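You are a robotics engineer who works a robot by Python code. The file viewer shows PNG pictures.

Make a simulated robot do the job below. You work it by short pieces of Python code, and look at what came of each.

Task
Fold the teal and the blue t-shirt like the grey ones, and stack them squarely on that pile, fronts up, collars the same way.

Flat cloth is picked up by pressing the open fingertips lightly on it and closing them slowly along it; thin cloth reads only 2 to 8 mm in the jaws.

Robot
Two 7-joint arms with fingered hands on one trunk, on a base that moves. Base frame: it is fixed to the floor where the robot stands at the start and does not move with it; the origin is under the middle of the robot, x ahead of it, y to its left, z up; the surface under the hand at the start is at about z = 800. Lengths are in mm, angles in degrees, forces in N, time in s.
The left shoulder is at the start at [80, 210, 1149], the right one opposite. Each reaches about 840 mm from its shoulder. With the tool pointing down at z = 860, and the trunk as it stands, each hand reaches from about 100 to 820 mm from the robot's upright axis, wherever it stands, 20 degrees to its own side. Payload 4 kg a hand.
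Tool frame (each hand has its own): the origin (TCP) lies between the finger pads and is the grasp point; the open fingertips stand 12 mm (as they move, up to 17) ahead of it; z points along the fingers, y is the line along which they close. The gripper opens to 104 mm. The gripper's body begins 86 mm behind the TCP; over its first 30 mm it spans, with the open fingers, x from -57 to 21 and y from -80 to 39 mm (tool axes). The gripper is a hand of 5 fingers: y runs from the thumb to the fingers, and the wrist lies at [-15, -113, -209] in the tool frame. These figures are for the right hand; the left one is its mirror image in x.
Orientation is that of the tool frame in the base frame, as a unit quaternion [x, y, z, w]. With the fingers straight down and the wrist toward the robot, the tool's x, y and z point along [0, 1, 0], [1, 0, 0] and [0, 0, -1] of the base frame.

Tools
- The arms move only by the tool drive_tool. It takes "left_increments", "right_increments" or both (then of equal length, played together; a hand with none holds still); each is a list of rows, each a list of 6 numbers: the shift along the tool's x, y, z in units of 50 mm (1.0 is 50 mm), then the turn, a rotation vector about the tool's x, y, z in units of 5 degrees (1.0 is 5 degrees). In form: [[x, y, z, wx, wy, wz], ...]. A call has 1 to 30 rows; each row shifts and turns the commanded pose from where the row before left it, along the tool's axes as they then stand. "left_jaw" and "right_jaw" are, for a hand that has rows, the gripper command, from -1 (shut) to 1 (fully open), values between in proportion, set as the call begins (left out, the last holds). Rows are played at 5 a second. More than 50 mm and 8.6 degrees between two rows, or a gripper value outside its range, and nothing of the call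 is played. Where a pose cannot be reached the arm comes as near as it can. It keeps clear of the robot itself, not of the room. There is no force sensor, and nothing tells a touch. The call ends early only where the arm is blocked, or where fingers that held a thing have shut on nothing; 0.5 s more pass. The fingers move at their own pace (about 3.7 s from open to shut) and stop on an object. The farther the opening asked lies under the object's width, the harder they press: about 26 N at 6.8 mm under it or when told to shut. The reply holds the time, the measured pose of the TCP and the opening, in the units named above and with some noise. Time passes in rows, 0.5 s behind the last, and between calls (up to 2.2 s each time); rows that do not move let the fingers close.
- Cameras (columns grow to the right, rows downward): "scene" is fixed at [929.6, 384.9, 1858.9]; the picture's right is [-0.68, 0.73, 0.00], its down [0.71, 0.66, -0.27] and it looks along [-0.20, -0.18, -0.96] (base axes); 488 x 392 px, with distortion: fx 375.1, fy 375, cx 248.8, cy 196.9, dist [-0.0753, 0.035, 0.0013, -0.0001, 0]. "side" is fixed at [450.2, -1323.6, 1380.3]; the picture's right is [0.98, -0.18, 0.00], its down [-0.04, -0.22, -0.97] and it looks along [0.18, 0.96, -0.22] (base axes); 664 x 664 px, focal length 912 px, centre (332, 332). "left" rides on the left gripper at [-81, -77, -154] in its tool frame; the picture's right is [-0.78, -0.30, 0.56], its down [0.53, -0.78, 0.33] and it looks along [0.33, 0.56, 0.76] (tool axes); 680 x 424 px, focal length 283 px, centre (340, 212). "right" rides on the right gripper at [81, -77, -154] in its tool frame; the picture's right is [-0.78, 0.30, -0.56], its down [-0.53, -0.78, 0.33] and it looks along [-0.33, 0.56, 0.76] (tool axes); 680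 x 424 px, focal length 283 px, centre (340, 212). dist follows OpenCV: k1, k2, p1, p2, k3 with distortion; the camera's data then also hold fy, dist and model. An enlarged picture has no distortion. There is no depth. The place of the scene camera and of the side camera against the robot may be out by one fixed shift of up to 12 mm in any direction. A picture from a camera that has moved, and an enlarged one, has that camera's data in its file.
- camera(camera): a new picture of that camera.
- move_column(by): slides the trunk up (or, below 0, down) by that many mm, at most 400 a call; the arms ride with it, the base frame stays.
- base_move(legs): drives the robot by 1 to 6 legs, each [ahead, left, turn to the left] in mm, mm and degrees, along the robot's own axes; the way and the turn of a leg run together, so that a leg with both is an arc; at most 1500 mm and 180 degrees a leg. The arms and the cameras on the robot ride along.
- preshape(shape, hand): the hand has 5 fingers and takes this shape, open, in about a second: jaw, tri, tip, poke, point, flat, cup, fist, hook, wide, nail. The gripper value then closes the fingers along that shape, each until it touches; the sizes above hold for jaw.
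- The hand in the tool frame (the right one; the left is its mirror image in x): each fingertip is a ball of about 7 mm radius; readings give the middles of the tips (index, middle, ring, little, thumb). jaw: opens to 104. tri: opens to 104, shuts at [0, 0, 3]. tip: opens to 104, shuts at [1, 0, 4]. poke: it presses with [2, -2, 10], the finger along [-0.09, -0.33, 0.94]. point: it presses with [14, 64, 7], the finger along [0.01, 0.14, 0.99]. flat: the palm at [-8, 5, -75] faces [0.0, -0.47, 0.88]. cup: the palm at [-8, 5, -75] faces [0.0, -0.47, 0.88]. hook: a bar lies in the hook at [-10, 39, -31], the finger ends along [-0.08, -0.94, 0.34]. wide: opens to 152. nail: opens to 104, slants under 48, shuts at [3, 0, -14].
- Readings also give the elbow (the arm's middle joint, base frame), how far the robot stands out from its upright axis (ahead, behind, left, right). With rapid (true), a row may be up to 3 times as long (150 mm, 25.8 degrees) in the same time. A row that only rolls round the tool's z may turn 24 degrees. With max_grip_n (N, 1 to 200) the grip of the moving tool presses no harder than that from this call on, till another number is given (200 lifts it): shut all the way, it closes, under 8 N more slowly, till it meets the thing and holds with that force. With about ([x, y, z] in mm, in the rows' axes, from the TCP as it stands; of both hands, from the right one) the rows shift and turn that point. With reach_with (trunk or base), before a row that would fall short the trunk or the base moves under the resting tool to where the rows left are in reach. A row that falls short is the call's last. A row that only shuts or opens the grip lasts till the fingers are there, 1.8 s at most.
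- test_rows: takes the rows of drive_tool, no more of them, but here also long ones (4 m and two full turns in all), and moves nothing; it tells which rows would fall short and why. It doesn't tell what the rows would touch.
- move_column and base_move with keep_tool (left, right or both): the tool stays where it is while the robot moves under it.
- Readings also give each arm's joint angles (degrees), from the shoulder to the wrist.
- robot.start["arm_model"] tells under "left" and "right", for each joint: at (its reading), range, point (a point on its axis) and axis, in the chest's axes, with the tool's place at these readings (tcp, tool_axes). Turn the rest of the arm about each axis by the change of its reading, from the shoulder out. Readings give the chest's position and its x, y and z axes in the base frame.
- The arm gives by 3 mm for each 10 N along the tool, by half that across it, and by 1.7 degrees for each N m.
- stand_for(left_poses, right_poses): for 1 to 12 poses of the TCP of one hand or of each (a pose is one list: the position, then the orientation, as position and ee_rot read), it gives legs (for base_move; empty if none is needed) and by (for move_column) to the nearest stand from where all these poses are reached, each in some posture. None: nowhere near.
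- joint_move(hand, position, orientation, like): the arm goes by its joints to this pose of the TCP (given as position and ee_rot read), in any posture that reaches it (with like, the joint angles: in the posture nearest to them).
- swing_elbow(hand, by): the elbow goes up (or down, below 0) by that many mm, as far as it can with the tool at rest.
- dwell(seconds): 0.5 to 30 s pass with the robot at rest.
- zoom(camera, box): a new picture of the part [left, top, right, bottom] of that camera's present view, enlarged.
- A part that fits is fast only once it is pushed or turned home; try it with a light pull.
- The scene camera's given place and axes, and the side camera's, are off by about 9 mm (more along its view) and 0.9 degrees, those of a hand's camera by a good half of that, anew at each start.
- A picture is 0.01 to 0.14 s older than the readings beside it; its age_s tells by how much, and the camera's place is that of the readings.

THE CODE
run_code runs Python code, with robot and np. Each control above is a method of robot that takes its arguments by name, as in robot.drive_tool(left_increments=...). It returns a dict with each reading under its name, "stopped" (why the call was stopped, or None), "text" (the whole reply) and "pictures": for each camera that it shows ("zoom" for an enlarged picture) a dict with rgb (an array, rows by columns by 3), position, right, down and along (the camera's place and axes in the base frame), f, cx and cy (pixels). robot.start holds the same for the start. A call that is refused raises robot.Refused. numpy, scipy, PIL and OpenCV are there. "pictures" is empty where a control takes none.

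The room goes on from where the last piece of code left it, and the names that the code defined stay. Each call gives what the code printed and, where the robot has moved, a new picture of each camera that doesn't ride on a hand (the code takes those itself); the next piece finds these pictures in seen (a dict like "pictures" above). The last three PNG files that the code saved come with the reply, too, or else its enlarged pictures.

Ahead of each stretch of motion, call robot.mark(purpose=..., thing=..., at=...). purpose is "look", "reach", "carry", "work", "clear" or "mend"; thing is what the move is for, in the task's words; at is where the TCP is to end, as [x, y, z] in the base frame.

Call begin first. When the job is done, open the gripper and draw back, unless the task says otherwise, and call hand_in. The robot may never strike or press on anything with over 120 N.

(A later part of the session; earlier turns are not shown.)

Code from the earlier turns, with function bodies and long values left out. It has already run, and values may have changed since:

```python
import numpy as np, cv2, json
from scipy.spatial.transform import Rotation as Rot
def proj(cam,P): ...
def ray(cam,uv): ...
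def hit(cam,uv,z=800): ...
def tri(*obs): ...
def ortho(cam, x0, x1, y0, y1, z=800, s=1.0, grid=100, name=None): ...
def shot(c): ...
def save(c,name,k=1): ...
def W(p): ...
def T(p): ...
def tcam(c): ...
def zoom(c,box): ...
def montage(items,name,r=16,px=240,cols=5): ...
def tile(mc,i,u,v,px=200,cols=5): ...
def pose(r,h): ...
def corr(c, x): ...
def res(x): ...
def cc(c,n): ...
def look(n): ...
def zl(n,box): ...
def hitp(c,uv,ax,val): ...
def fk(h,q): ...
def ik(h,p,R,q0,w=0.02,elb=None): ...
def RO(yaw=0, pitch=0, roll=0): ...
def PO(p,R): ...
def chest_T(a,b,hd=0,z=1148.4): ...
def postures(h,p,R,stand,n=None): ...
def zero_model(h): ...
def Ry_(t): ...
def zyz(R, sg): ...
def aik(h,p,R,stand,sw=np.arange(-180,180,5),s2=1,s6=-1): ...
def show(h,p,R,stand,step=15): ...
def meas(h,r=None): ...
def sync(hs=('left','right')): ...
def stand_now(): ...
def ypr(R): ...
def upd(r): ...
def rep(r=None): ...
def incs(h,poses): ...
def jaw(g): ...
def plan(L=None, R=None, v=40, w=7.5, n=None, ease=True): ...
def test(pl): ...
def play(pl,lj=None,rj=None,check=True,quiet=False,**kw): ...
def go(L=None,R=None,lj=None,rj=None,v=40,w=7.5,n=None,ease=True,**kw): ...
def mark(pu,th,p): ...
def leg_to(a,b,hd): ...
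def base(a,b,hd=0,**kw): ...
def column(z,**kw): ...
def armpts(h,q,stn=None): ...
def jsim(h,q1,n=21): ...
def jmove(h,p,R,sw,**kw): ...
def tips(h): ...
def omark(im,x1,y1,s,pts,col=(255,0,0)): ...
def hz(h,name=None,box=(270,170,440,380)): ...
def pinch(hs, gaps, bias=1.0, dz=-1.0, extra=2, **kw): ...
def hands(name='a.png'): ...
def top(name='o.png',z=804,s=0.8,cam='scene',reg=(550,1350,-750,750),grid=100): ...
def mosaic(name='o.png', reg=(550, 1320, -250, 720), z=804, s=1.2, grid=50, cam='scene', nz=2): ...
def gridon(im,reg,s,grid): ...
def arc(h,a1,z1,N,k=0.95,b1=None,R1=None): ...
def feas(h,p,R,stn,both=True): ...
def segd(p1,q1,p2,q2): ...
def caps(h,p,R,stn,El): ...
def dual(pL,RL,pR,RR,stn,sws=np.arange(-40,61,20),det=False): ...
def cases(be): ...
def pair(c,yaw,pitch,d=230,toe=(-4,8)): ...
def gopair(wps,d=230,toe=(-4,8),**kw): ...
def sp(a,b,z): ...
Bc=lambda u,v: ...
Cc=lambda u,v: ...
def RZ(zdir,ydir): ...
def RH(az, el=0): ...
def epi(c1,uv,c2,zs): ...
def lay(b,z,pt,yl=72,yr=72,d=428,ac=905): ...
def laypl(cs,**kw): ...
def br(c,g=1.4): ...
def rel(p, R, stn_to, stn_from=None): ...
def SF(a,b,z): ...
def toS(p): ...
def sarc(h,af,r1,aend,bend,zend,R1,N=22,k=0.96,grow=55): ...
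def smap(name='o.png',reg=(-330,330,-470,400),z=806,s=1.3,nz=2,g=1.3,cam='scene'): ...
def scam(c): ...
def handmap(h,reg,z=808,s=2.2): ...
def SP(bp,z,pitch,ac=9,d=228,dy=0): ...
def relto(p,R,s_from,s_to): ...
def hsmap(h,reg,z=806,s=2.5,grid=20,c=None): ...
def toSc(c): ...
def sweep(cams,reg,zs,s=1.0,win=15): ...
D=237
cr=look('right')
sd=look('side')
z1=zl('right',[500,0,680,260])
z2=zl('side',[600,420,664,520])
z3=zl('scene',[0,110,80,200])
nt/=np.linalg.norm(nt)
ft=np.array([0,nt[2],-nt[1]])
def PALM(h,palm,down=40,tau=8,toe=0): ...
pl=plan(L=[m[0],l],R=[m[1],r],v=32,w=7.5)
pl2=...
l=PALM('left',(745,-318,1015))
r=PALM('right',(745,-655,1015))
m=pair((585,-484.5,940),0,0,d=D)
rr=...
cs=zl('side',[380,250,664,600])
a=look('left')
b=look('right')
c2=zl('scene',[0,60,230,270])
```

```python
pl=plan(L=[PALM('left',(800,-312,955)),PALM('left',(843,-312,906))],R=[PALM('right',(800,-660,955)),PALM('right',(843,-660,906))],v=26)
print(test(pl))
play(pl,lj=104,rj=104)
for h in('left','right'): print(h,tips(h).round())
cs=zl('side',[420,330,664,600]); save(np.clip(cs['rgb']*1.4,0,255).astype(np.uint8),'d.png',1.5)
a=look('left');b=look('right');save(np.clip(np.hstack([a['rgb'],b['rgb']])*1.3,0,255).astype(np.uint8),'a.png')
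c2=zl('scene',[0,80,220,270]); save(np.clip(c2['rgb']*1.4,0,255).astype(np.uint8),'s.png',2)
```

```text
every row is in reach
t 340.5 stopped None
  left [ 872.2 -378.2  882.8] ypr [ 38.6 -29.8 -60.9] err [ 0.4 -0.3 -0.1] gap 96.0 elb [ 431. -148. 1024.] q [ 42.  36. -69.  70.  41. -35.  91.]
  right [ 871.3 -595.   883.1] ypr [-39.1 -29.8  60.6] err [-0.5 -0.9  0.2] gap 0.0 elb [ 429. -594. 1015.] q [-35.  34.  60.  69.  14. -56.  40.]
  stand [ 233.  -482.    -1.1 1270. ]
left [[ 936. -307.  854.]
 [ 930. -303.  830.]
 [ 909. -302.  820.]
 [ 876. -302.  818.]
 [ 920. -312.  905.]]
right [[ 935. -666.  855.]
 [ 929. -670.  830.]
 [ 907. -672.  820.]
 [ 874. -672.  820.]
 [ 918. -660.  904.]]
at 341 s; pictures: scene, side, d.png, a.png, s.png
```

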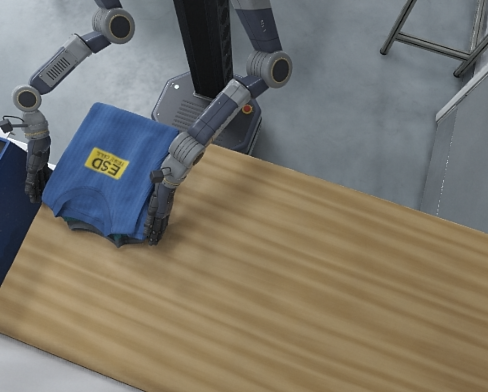

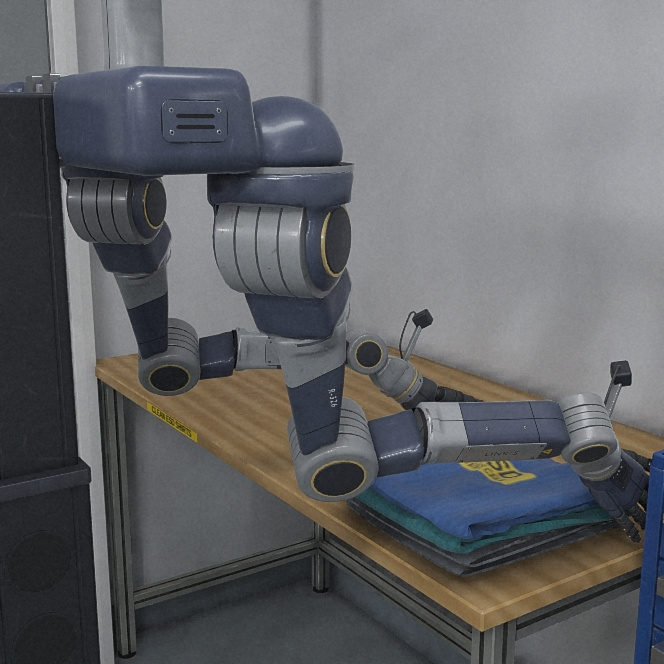

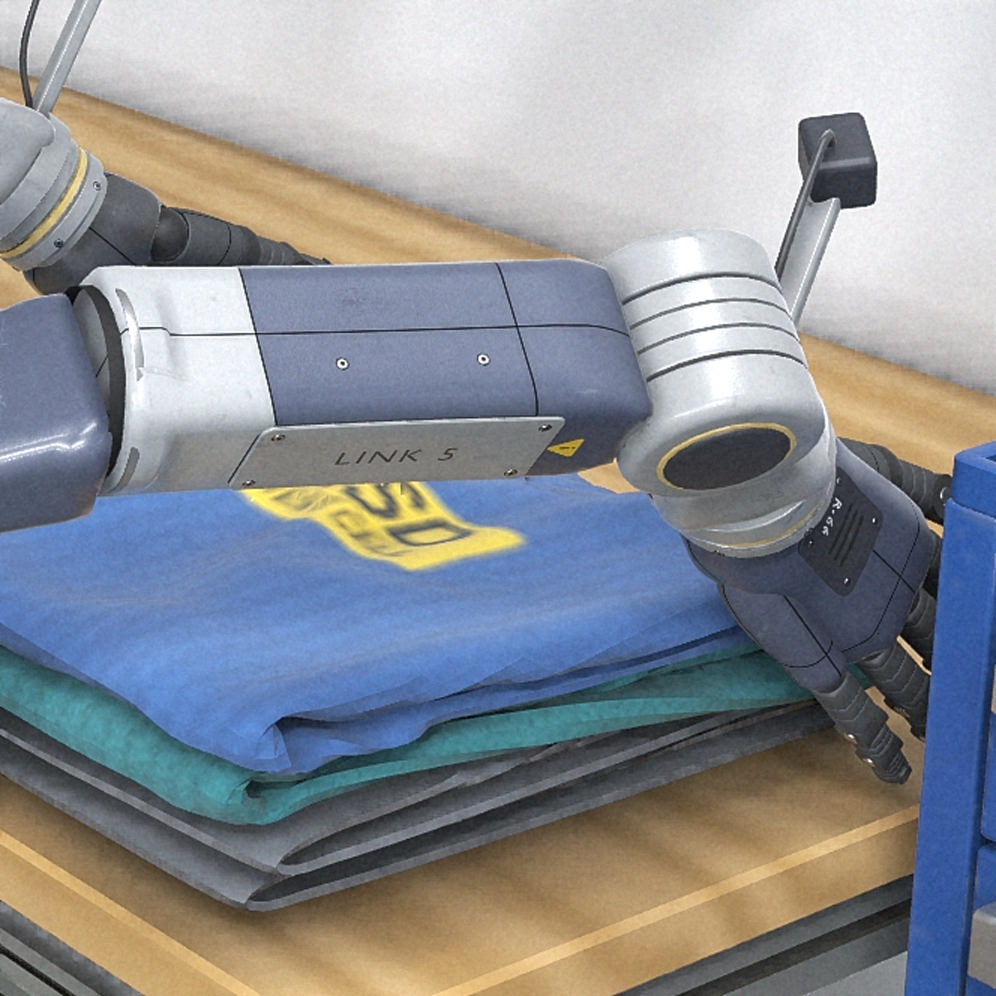

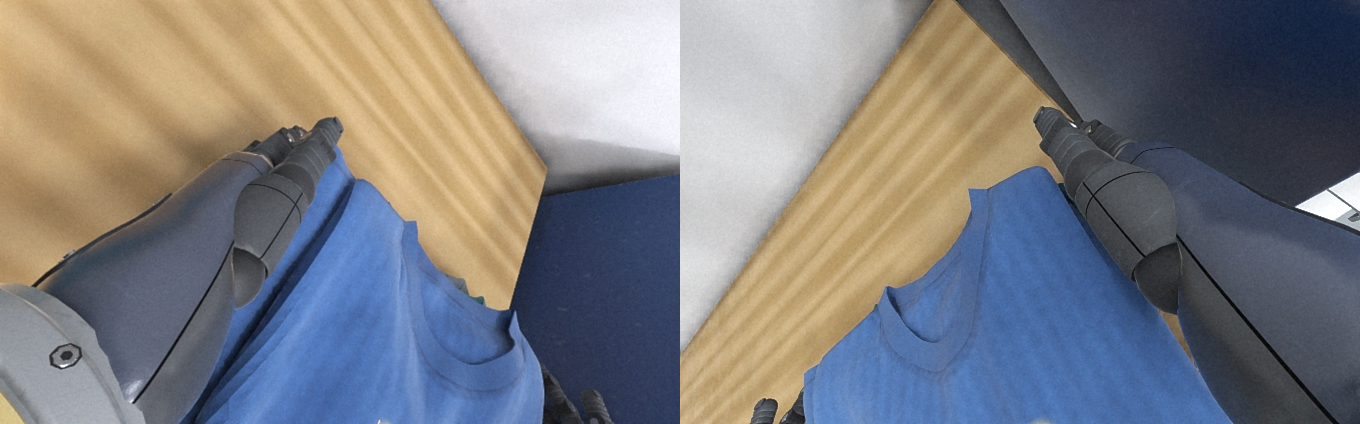

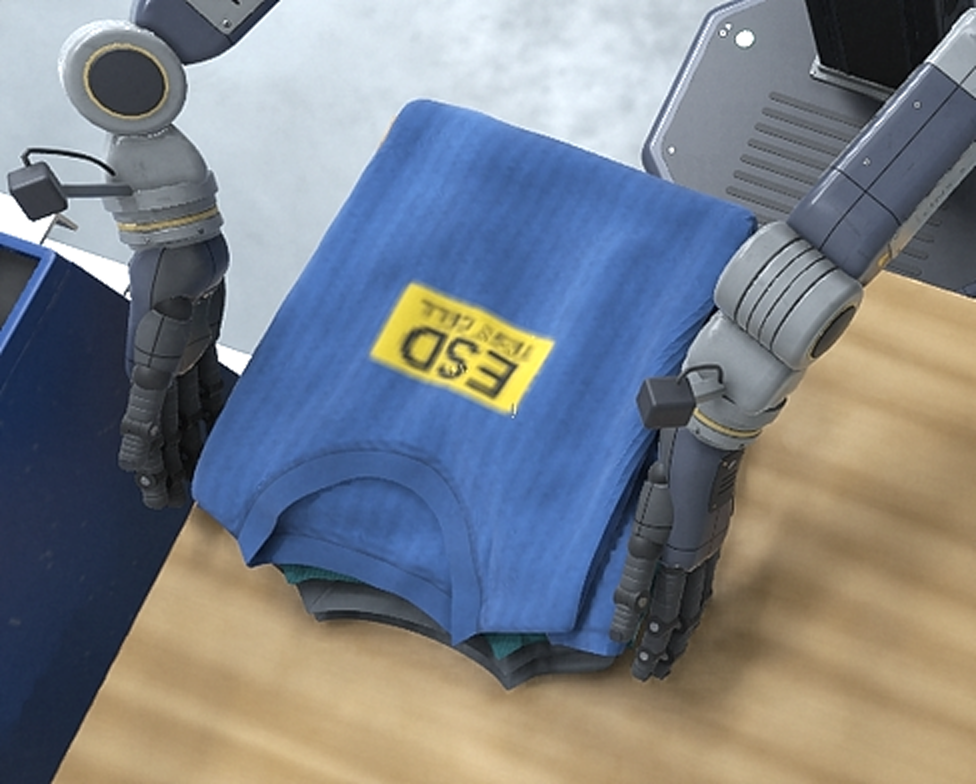

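```python
mark('work','teal and blue t-shirts, squaring on the pile',(872,-487,886))
pl=plan(L=[PALM('left',(843,-330,906)),PALM('left',(843,-353,910))],R=[PALM('right',(843,-645,906)),PALM('right',(843,-623,909))],v=6)
play(pl)
for h in('left','right'): print(h,tips(h).round())
cs=zl('side',[420,330,664,600]); save(np.clip(cs['rgb']*1.4,0,255).astype(np.uint8),'d.png',1.5)
a=look('left');b=look('right');save(np.clip(np.hstack([a['rgb'],b['rgb']])*1.3,0,255).astype(np.uint8),'a.png')
c2=zl('scene',[0,80,220,270]); save(np.clip(c2['rgb']*1.4,0,255).astype(np.uint8),'s.png',2)
```

```text
t 342.8 stopped None
  left [ 872.6 -417.7  885.5] ypr [ 39.  -29.7 -60.7] err [ 0.8  1.3 -1.4] gap 0.0 elb [ 441. -168. 1019.] q [ 35.  35. -66.  71.  32. -37. 100.]
  right [ 871.5 -559.8  885.4] ypr [-39.4 -29.6  60.4] err [-0.3 -2.7 -0.5] gap 0.0 elb [ 420. -583. 1015.] q [-40.  34.  60.  70.  10. -53.  45.]
  stand [ 233.  -482.    -1.1 1270. ]
left [[ 936. -346.  857.]
 [ 930. -340.  833.]
 [ 909. -340.  822.]
 [ 875. -341.  823.]
 [ 920. -351.  908.]]
right [[ 935. -631.  857.]
 [ 928. -637.  832.]
 [ 907. -638.  822.]
 [ 874. -637.  822.]
 [ 918. -625.  907.]]
at 344 s; pictures: scene, side, d.png, a.png, s.png
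```

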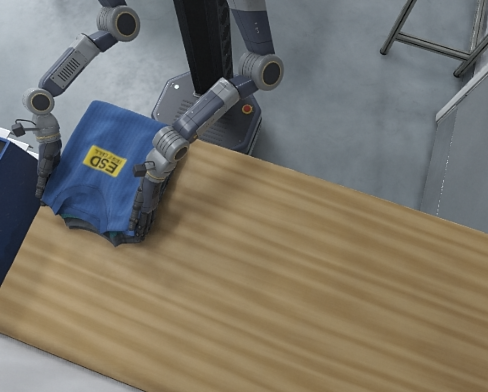

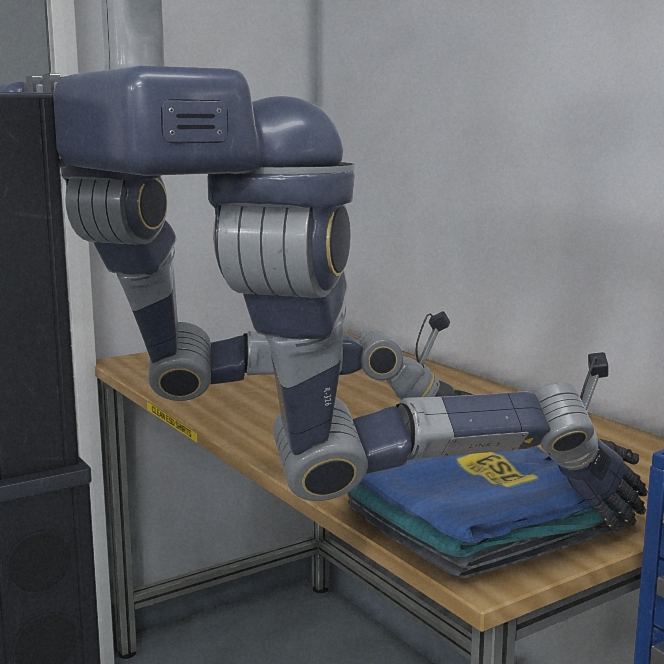

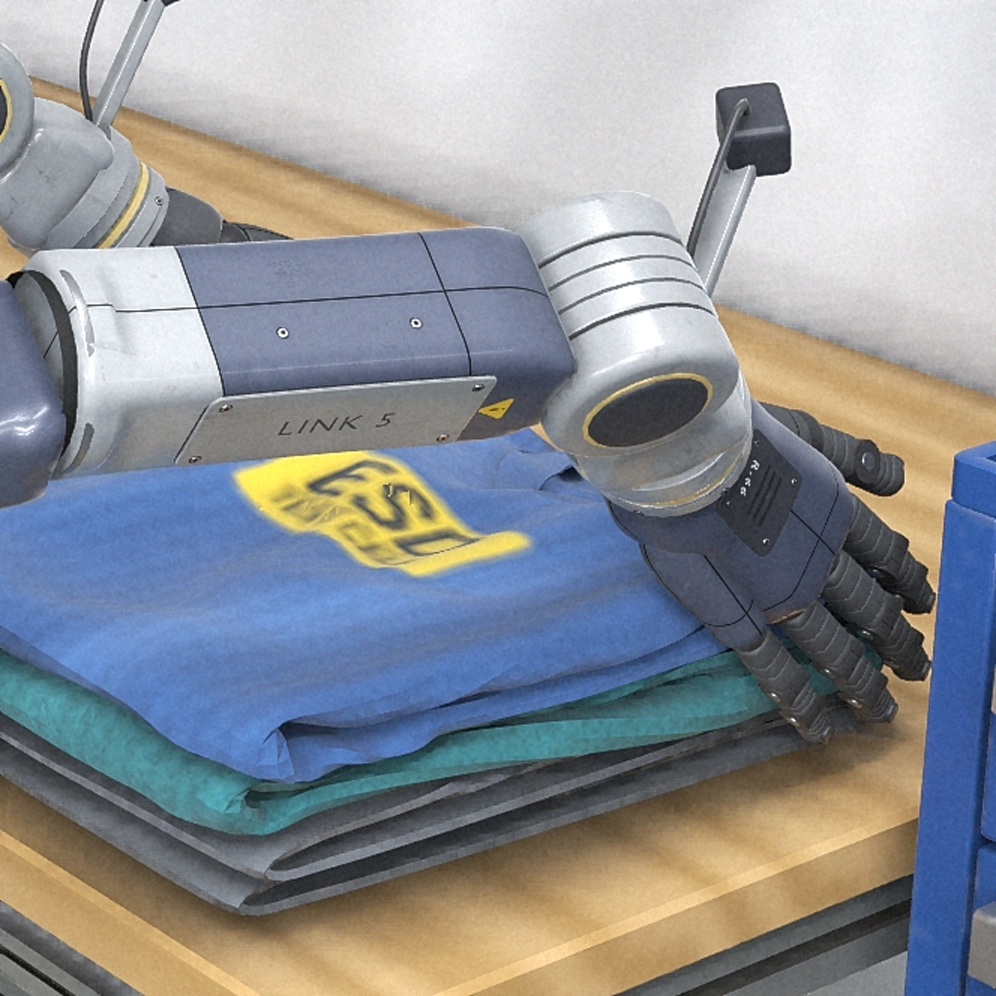

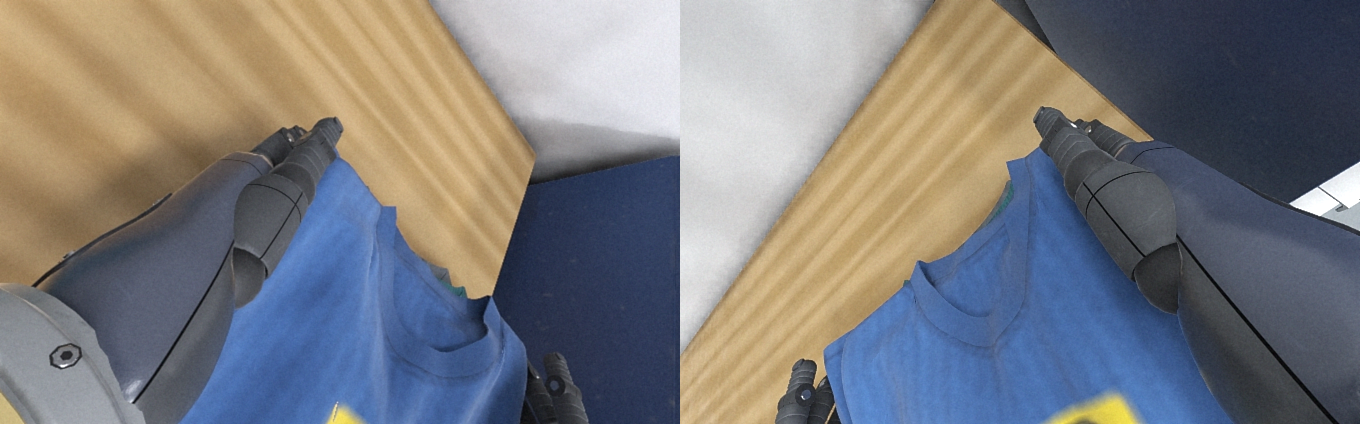

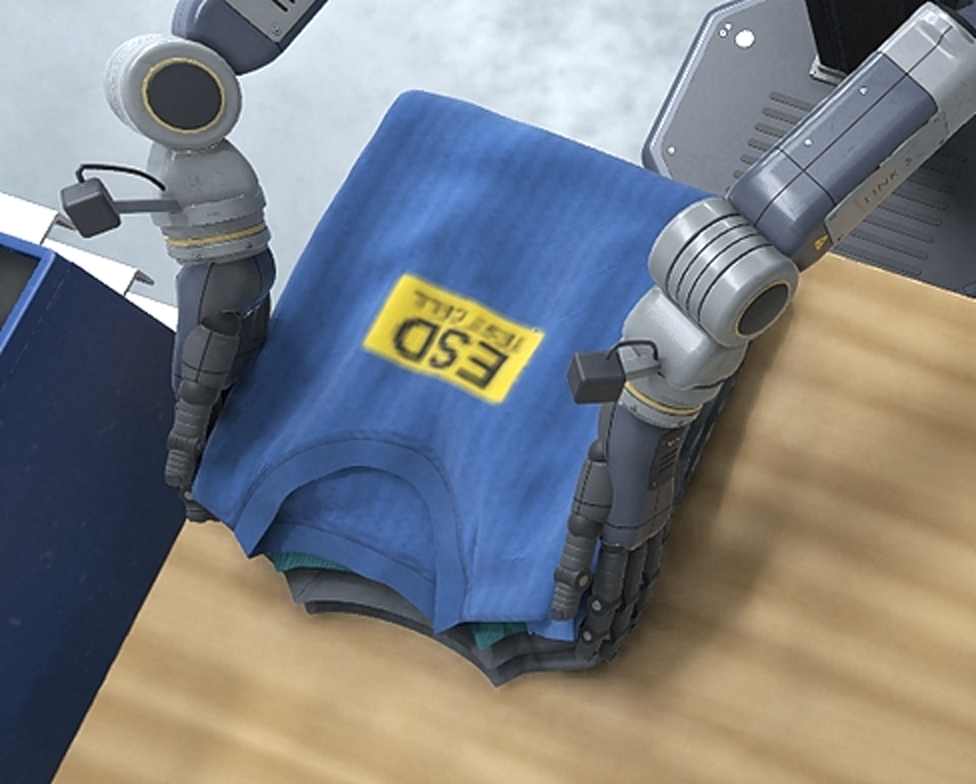

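```python
mark('clear','finished stack',(640,-485,1040))
pl=plan(L=[PALM('left',(843,-335,910)),PALM('left',(840,-315,915)),PALM('left',(790,-300,975)),PALM('left',(690,-290,1050))],
        R=[PALM('right',(843,-641,909)),PALM('right',(840,-660,914)),PALM('right',(790,-661,975)),PALM('right',(690,-665,1050))],v=22)
print(test(pl)); play(pl)
cs=zl('side',[320,350,664,620]); save(np.clip(cs['rgb']*1.4,0,255).astype(np.uint8),'d.png',1.5)
a=look('left');b=look('right');save(np.clip(np.hstack([a['rgb'],b['rgb']])*1.3,0,255).astype(np.uint8),'a.png')
mosaic('o.png',reg=(540,1080,-720,-250),z=880,s=1.8)
```

```text
every row is in reach
t 346.7 stopped None
  left [ 718.7 -357.1 1026.7] ypr [ 39.  -29.7 -60.7] err [-0.1 -1.2 -0.2] gap 0.0 elb [ 320. -166.  991.] q [ 78.  22. -81. 120.  33. -71.  92.]
  right [ 718.4 -600.1 1027.1] ypr [-39.3 -29.9  60.5] err [-0.5 -1.   0.2] gap 0.0 elb [ 333. -624.  980.] q [-57.  16.  68. 119.  16. -85.  64.]
  stand [ 233.  -482.    -1.1 1271. ]
at 347 s; pictures: scene, side, d.png, a.png, o.png
```

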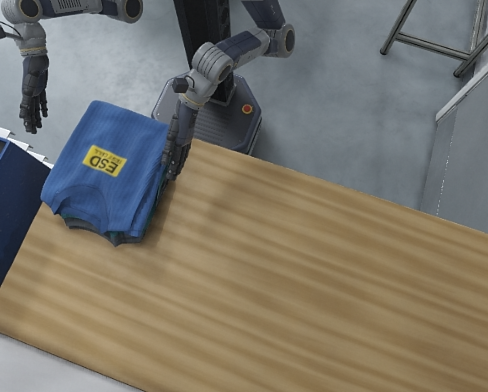

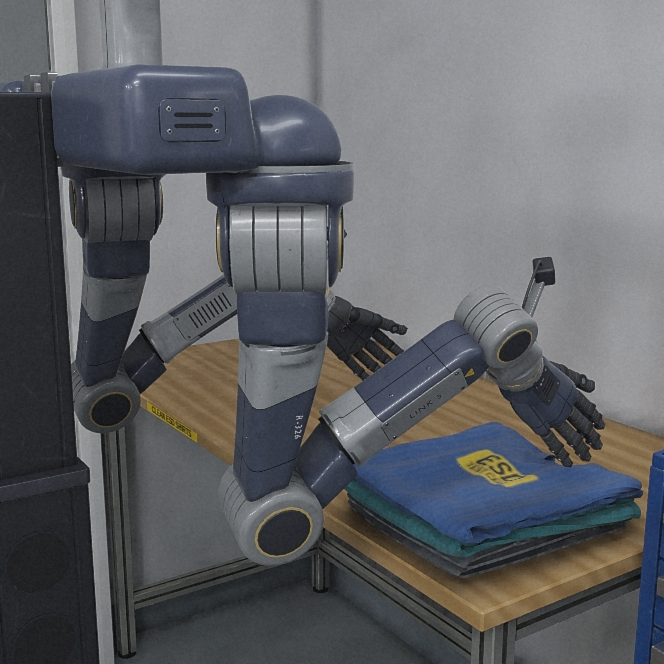

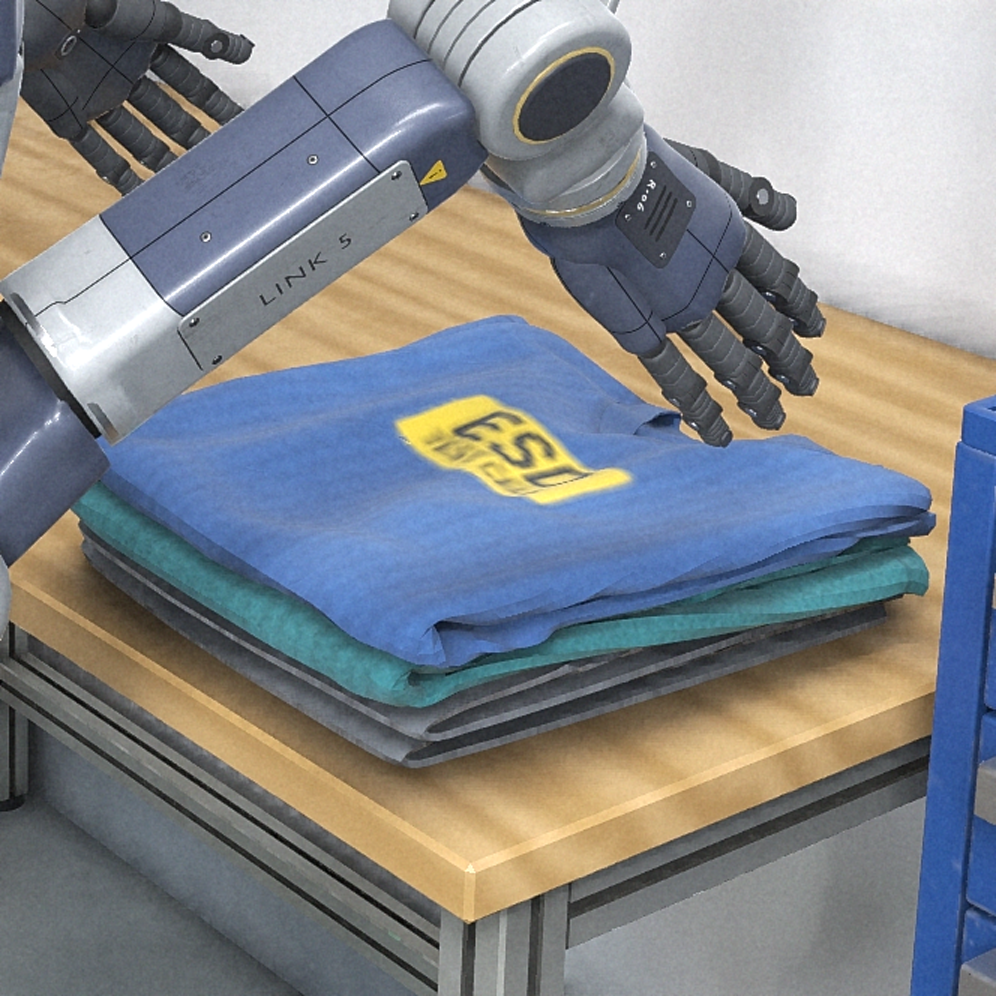

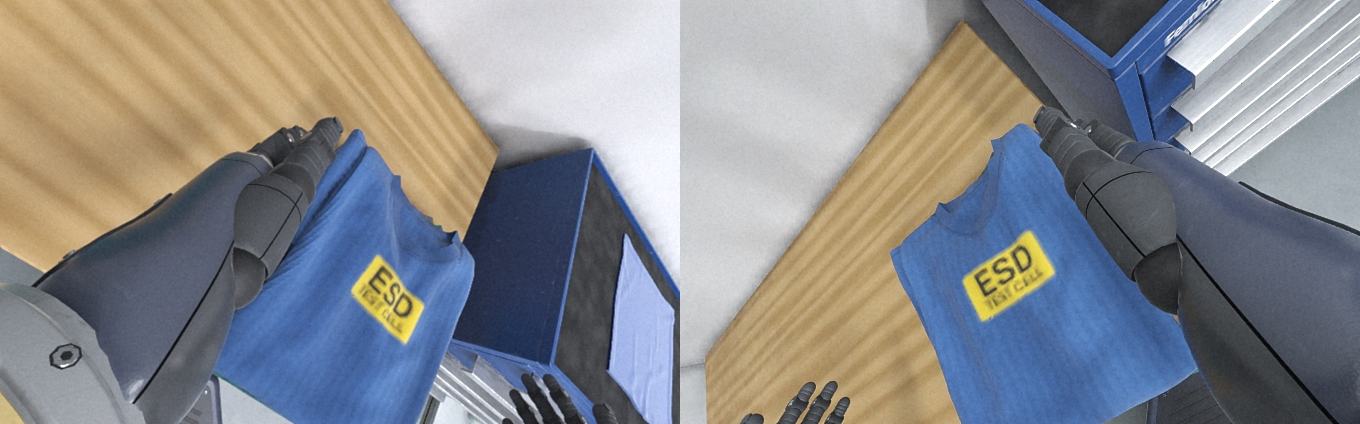

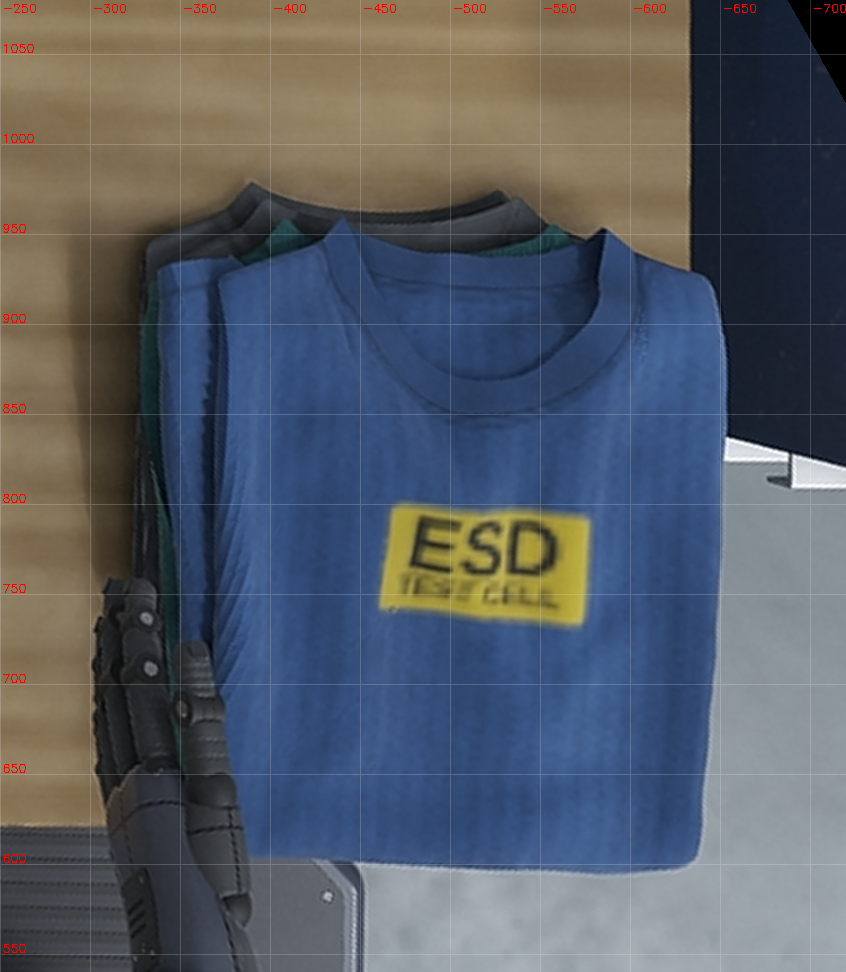

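```python
mark('clear','finished stack',(590,-482,1080))
for h in('left','right'): rr=upd(robot.preshape(shape='jaw',hand=h))
l=PALM('left',(565,-262,1110)); r=PALM('right',(565,-700,1110))
pl=plan(L=[l],R=[r],v=32)
print(test(pl)); play(pl,lj=104,rj=104)
cs=zl('side',[320,350,664,620]); save(np.clip(cs['rgb']*1.4,0,255).astype(np.uint8),'d.png',1.5)
mosaic('o.png',reg=(540,1080,-720,-250),z=880,s=1.8)
```

```text
left hand would fall short: row 6 (row 6: the arm would meet the robot's body; short by 8.0 mm and 0.0 degrees; the last pose is in reach with the trunk moved by 50.0 mm; with reach_with the robot looks for a place from which the rows are in reach) | right hand would fall short: row 6 (row 6: the arm would meet the robot's body; short by 4.0 mm and 0.0 degrees; the last pose is in reach with the trunk moved by 50.0 mm; with reach_with the robot looks for a place from which the rows are in reach)
NOT PLAYED: left hand would fall short: row 6 (row 6: the arm would meet the robot's body; short by 8.0 mm and 0.0 degrees; the last pose is in reach with the trunk moved by 50.0 mm; with reach_with the robot looks for a place from which the rows are in reach) | right hand would fall short: row 6 (row 6: the arm would meet the robot's body; short by 4.0 mm and 0.0 degrees; the last pose is in reach with the trunk moved by 50.0 mm; with reach_with the robot looks for a place from which the rows are in reach)
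Traceback (most recent call last):
  File "code121", line 5, in <module>
    print(test(pl)); play(pl,lj=104,rj=104)
                     ~~~~^^^^^^^^^^^^^^^^^^
  File "code13", line 58, in play
    if 'short' in tx: print('NOT PLAYED:',tx); raise RuntimeError('short')
                                               ^^^^^^^^^^^^^^^^^^^^^^^^^^^
RuntimeError: short
at 349 s; pictures: scene, side
```

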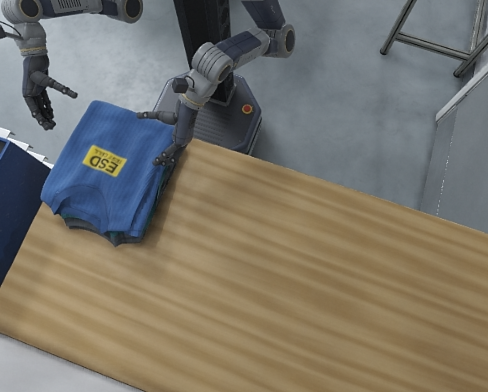

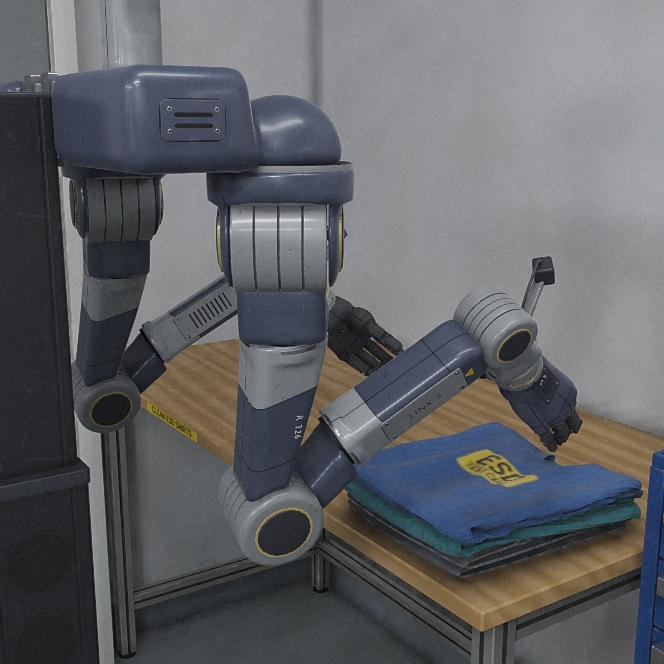

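```python
mark('clear','finished stack',(670,-482,1090))
l=PALM('left',(640,-240,1115)); r=PALM('right',(640,-715,1115))
pl=plan(L=[l],R=[r],v=32)
print(test(pl)); play(pl,lj=104,rj=104)
cs=zl('side',[320,350,664,620]); save(np.clip(cs['rgb']*1.4,0,255).astype(np.uint8),'d.png',1.5)
mosaic('o.png',reg=(540,1080,-720,-250),z=880,s=1.8)
a=look('left');b=look('right');save(np.clip(np.hstack([a['rgb'],b['rgb']])*1.3,0,255).astype(np.uint8),'a.png')
```

```text
every row is in reach
t 350.8 stopped None
  left [ 668.3 -307.3 1091.6] ypr [ 39.  -29.8 -60.7] err [-0.5 -1.3 -0.3] gap 96.4 elb [ 309. -130. 1008.] q [ 86.  30. -71. 131.  50. -84.  92.]
  right [ 668.7 -650.1 1092.1] ypr [-39.1 -29.8  60.6] err [-0.1 -1.   0.2] gap 96.4 elb [ 393. -604.  997.] q [ -39.   26.   65.  131.   18. -110.   55.]
  stand [ 233.  -482.    -1.1 1270.7]
at 354 s; pictures: scene, side, d.png, o.png, a.png
```

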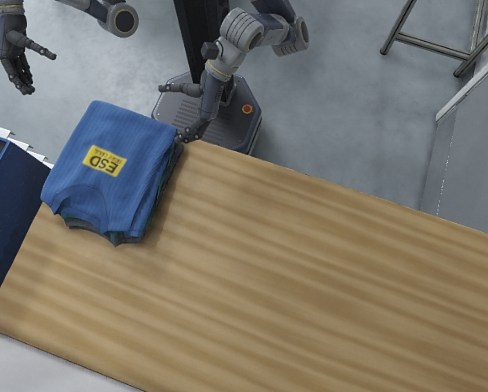

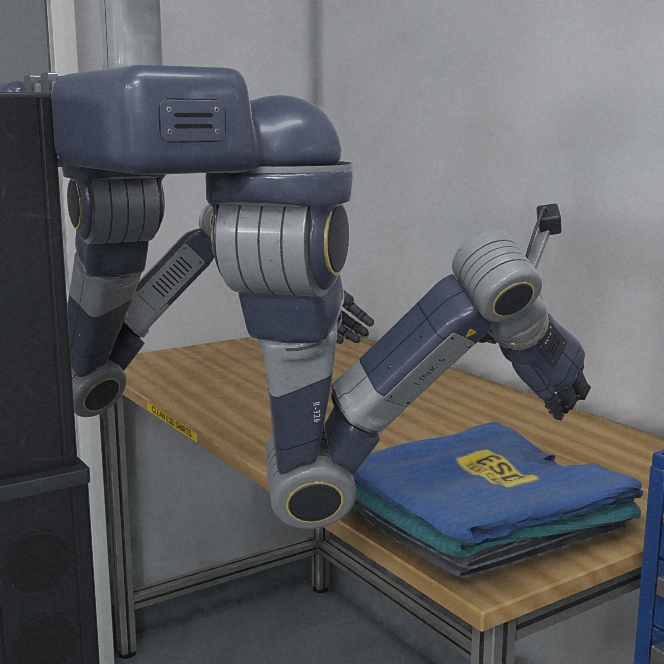

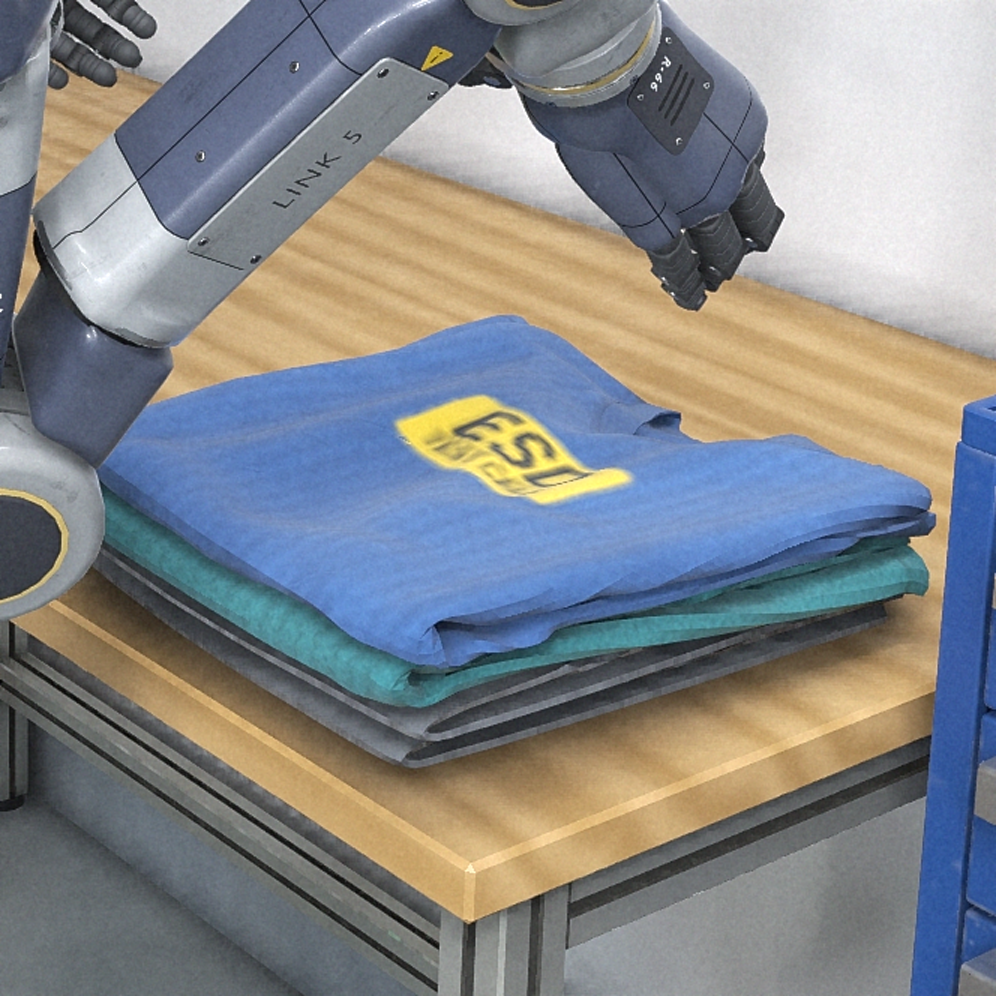

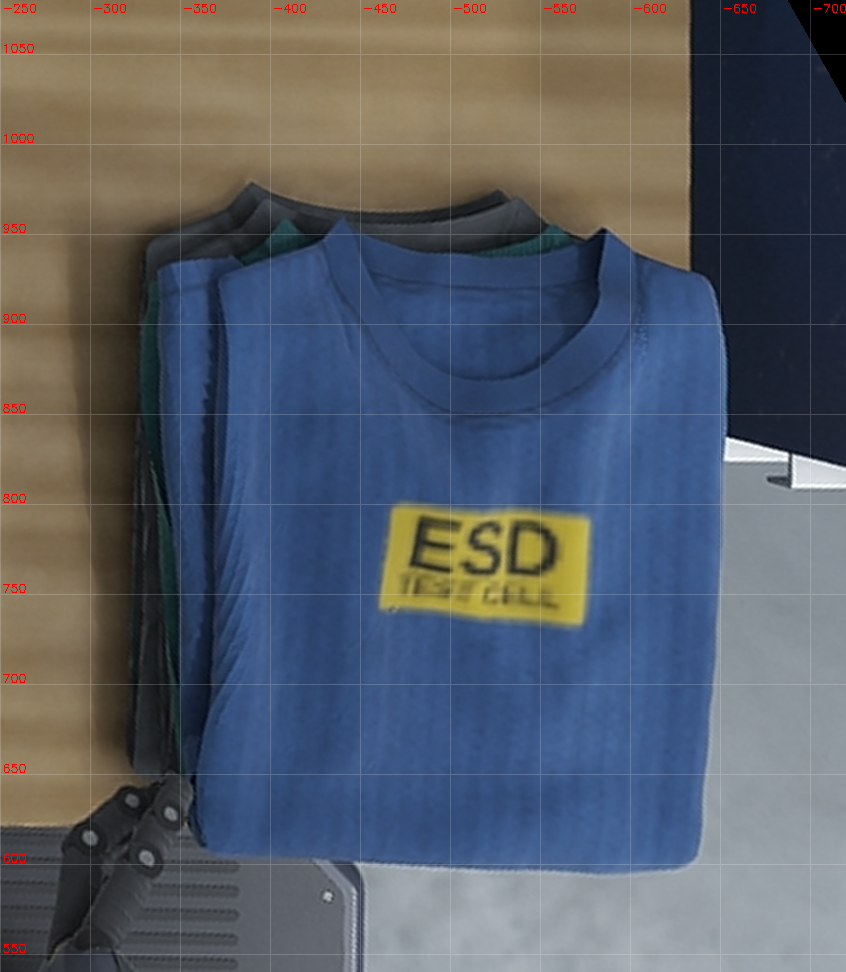

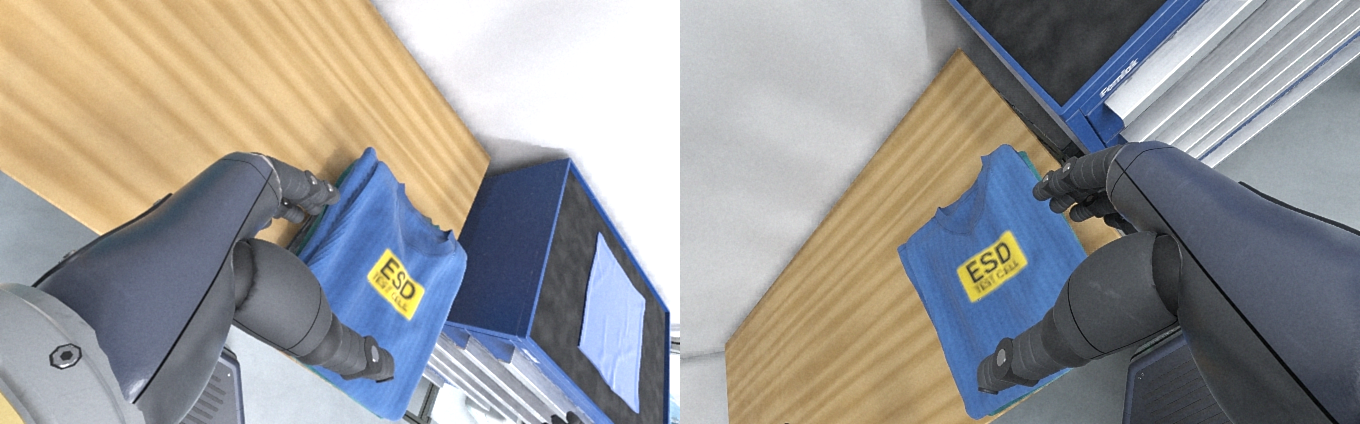

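Request:
hand_in()

```text
Handed in.
```

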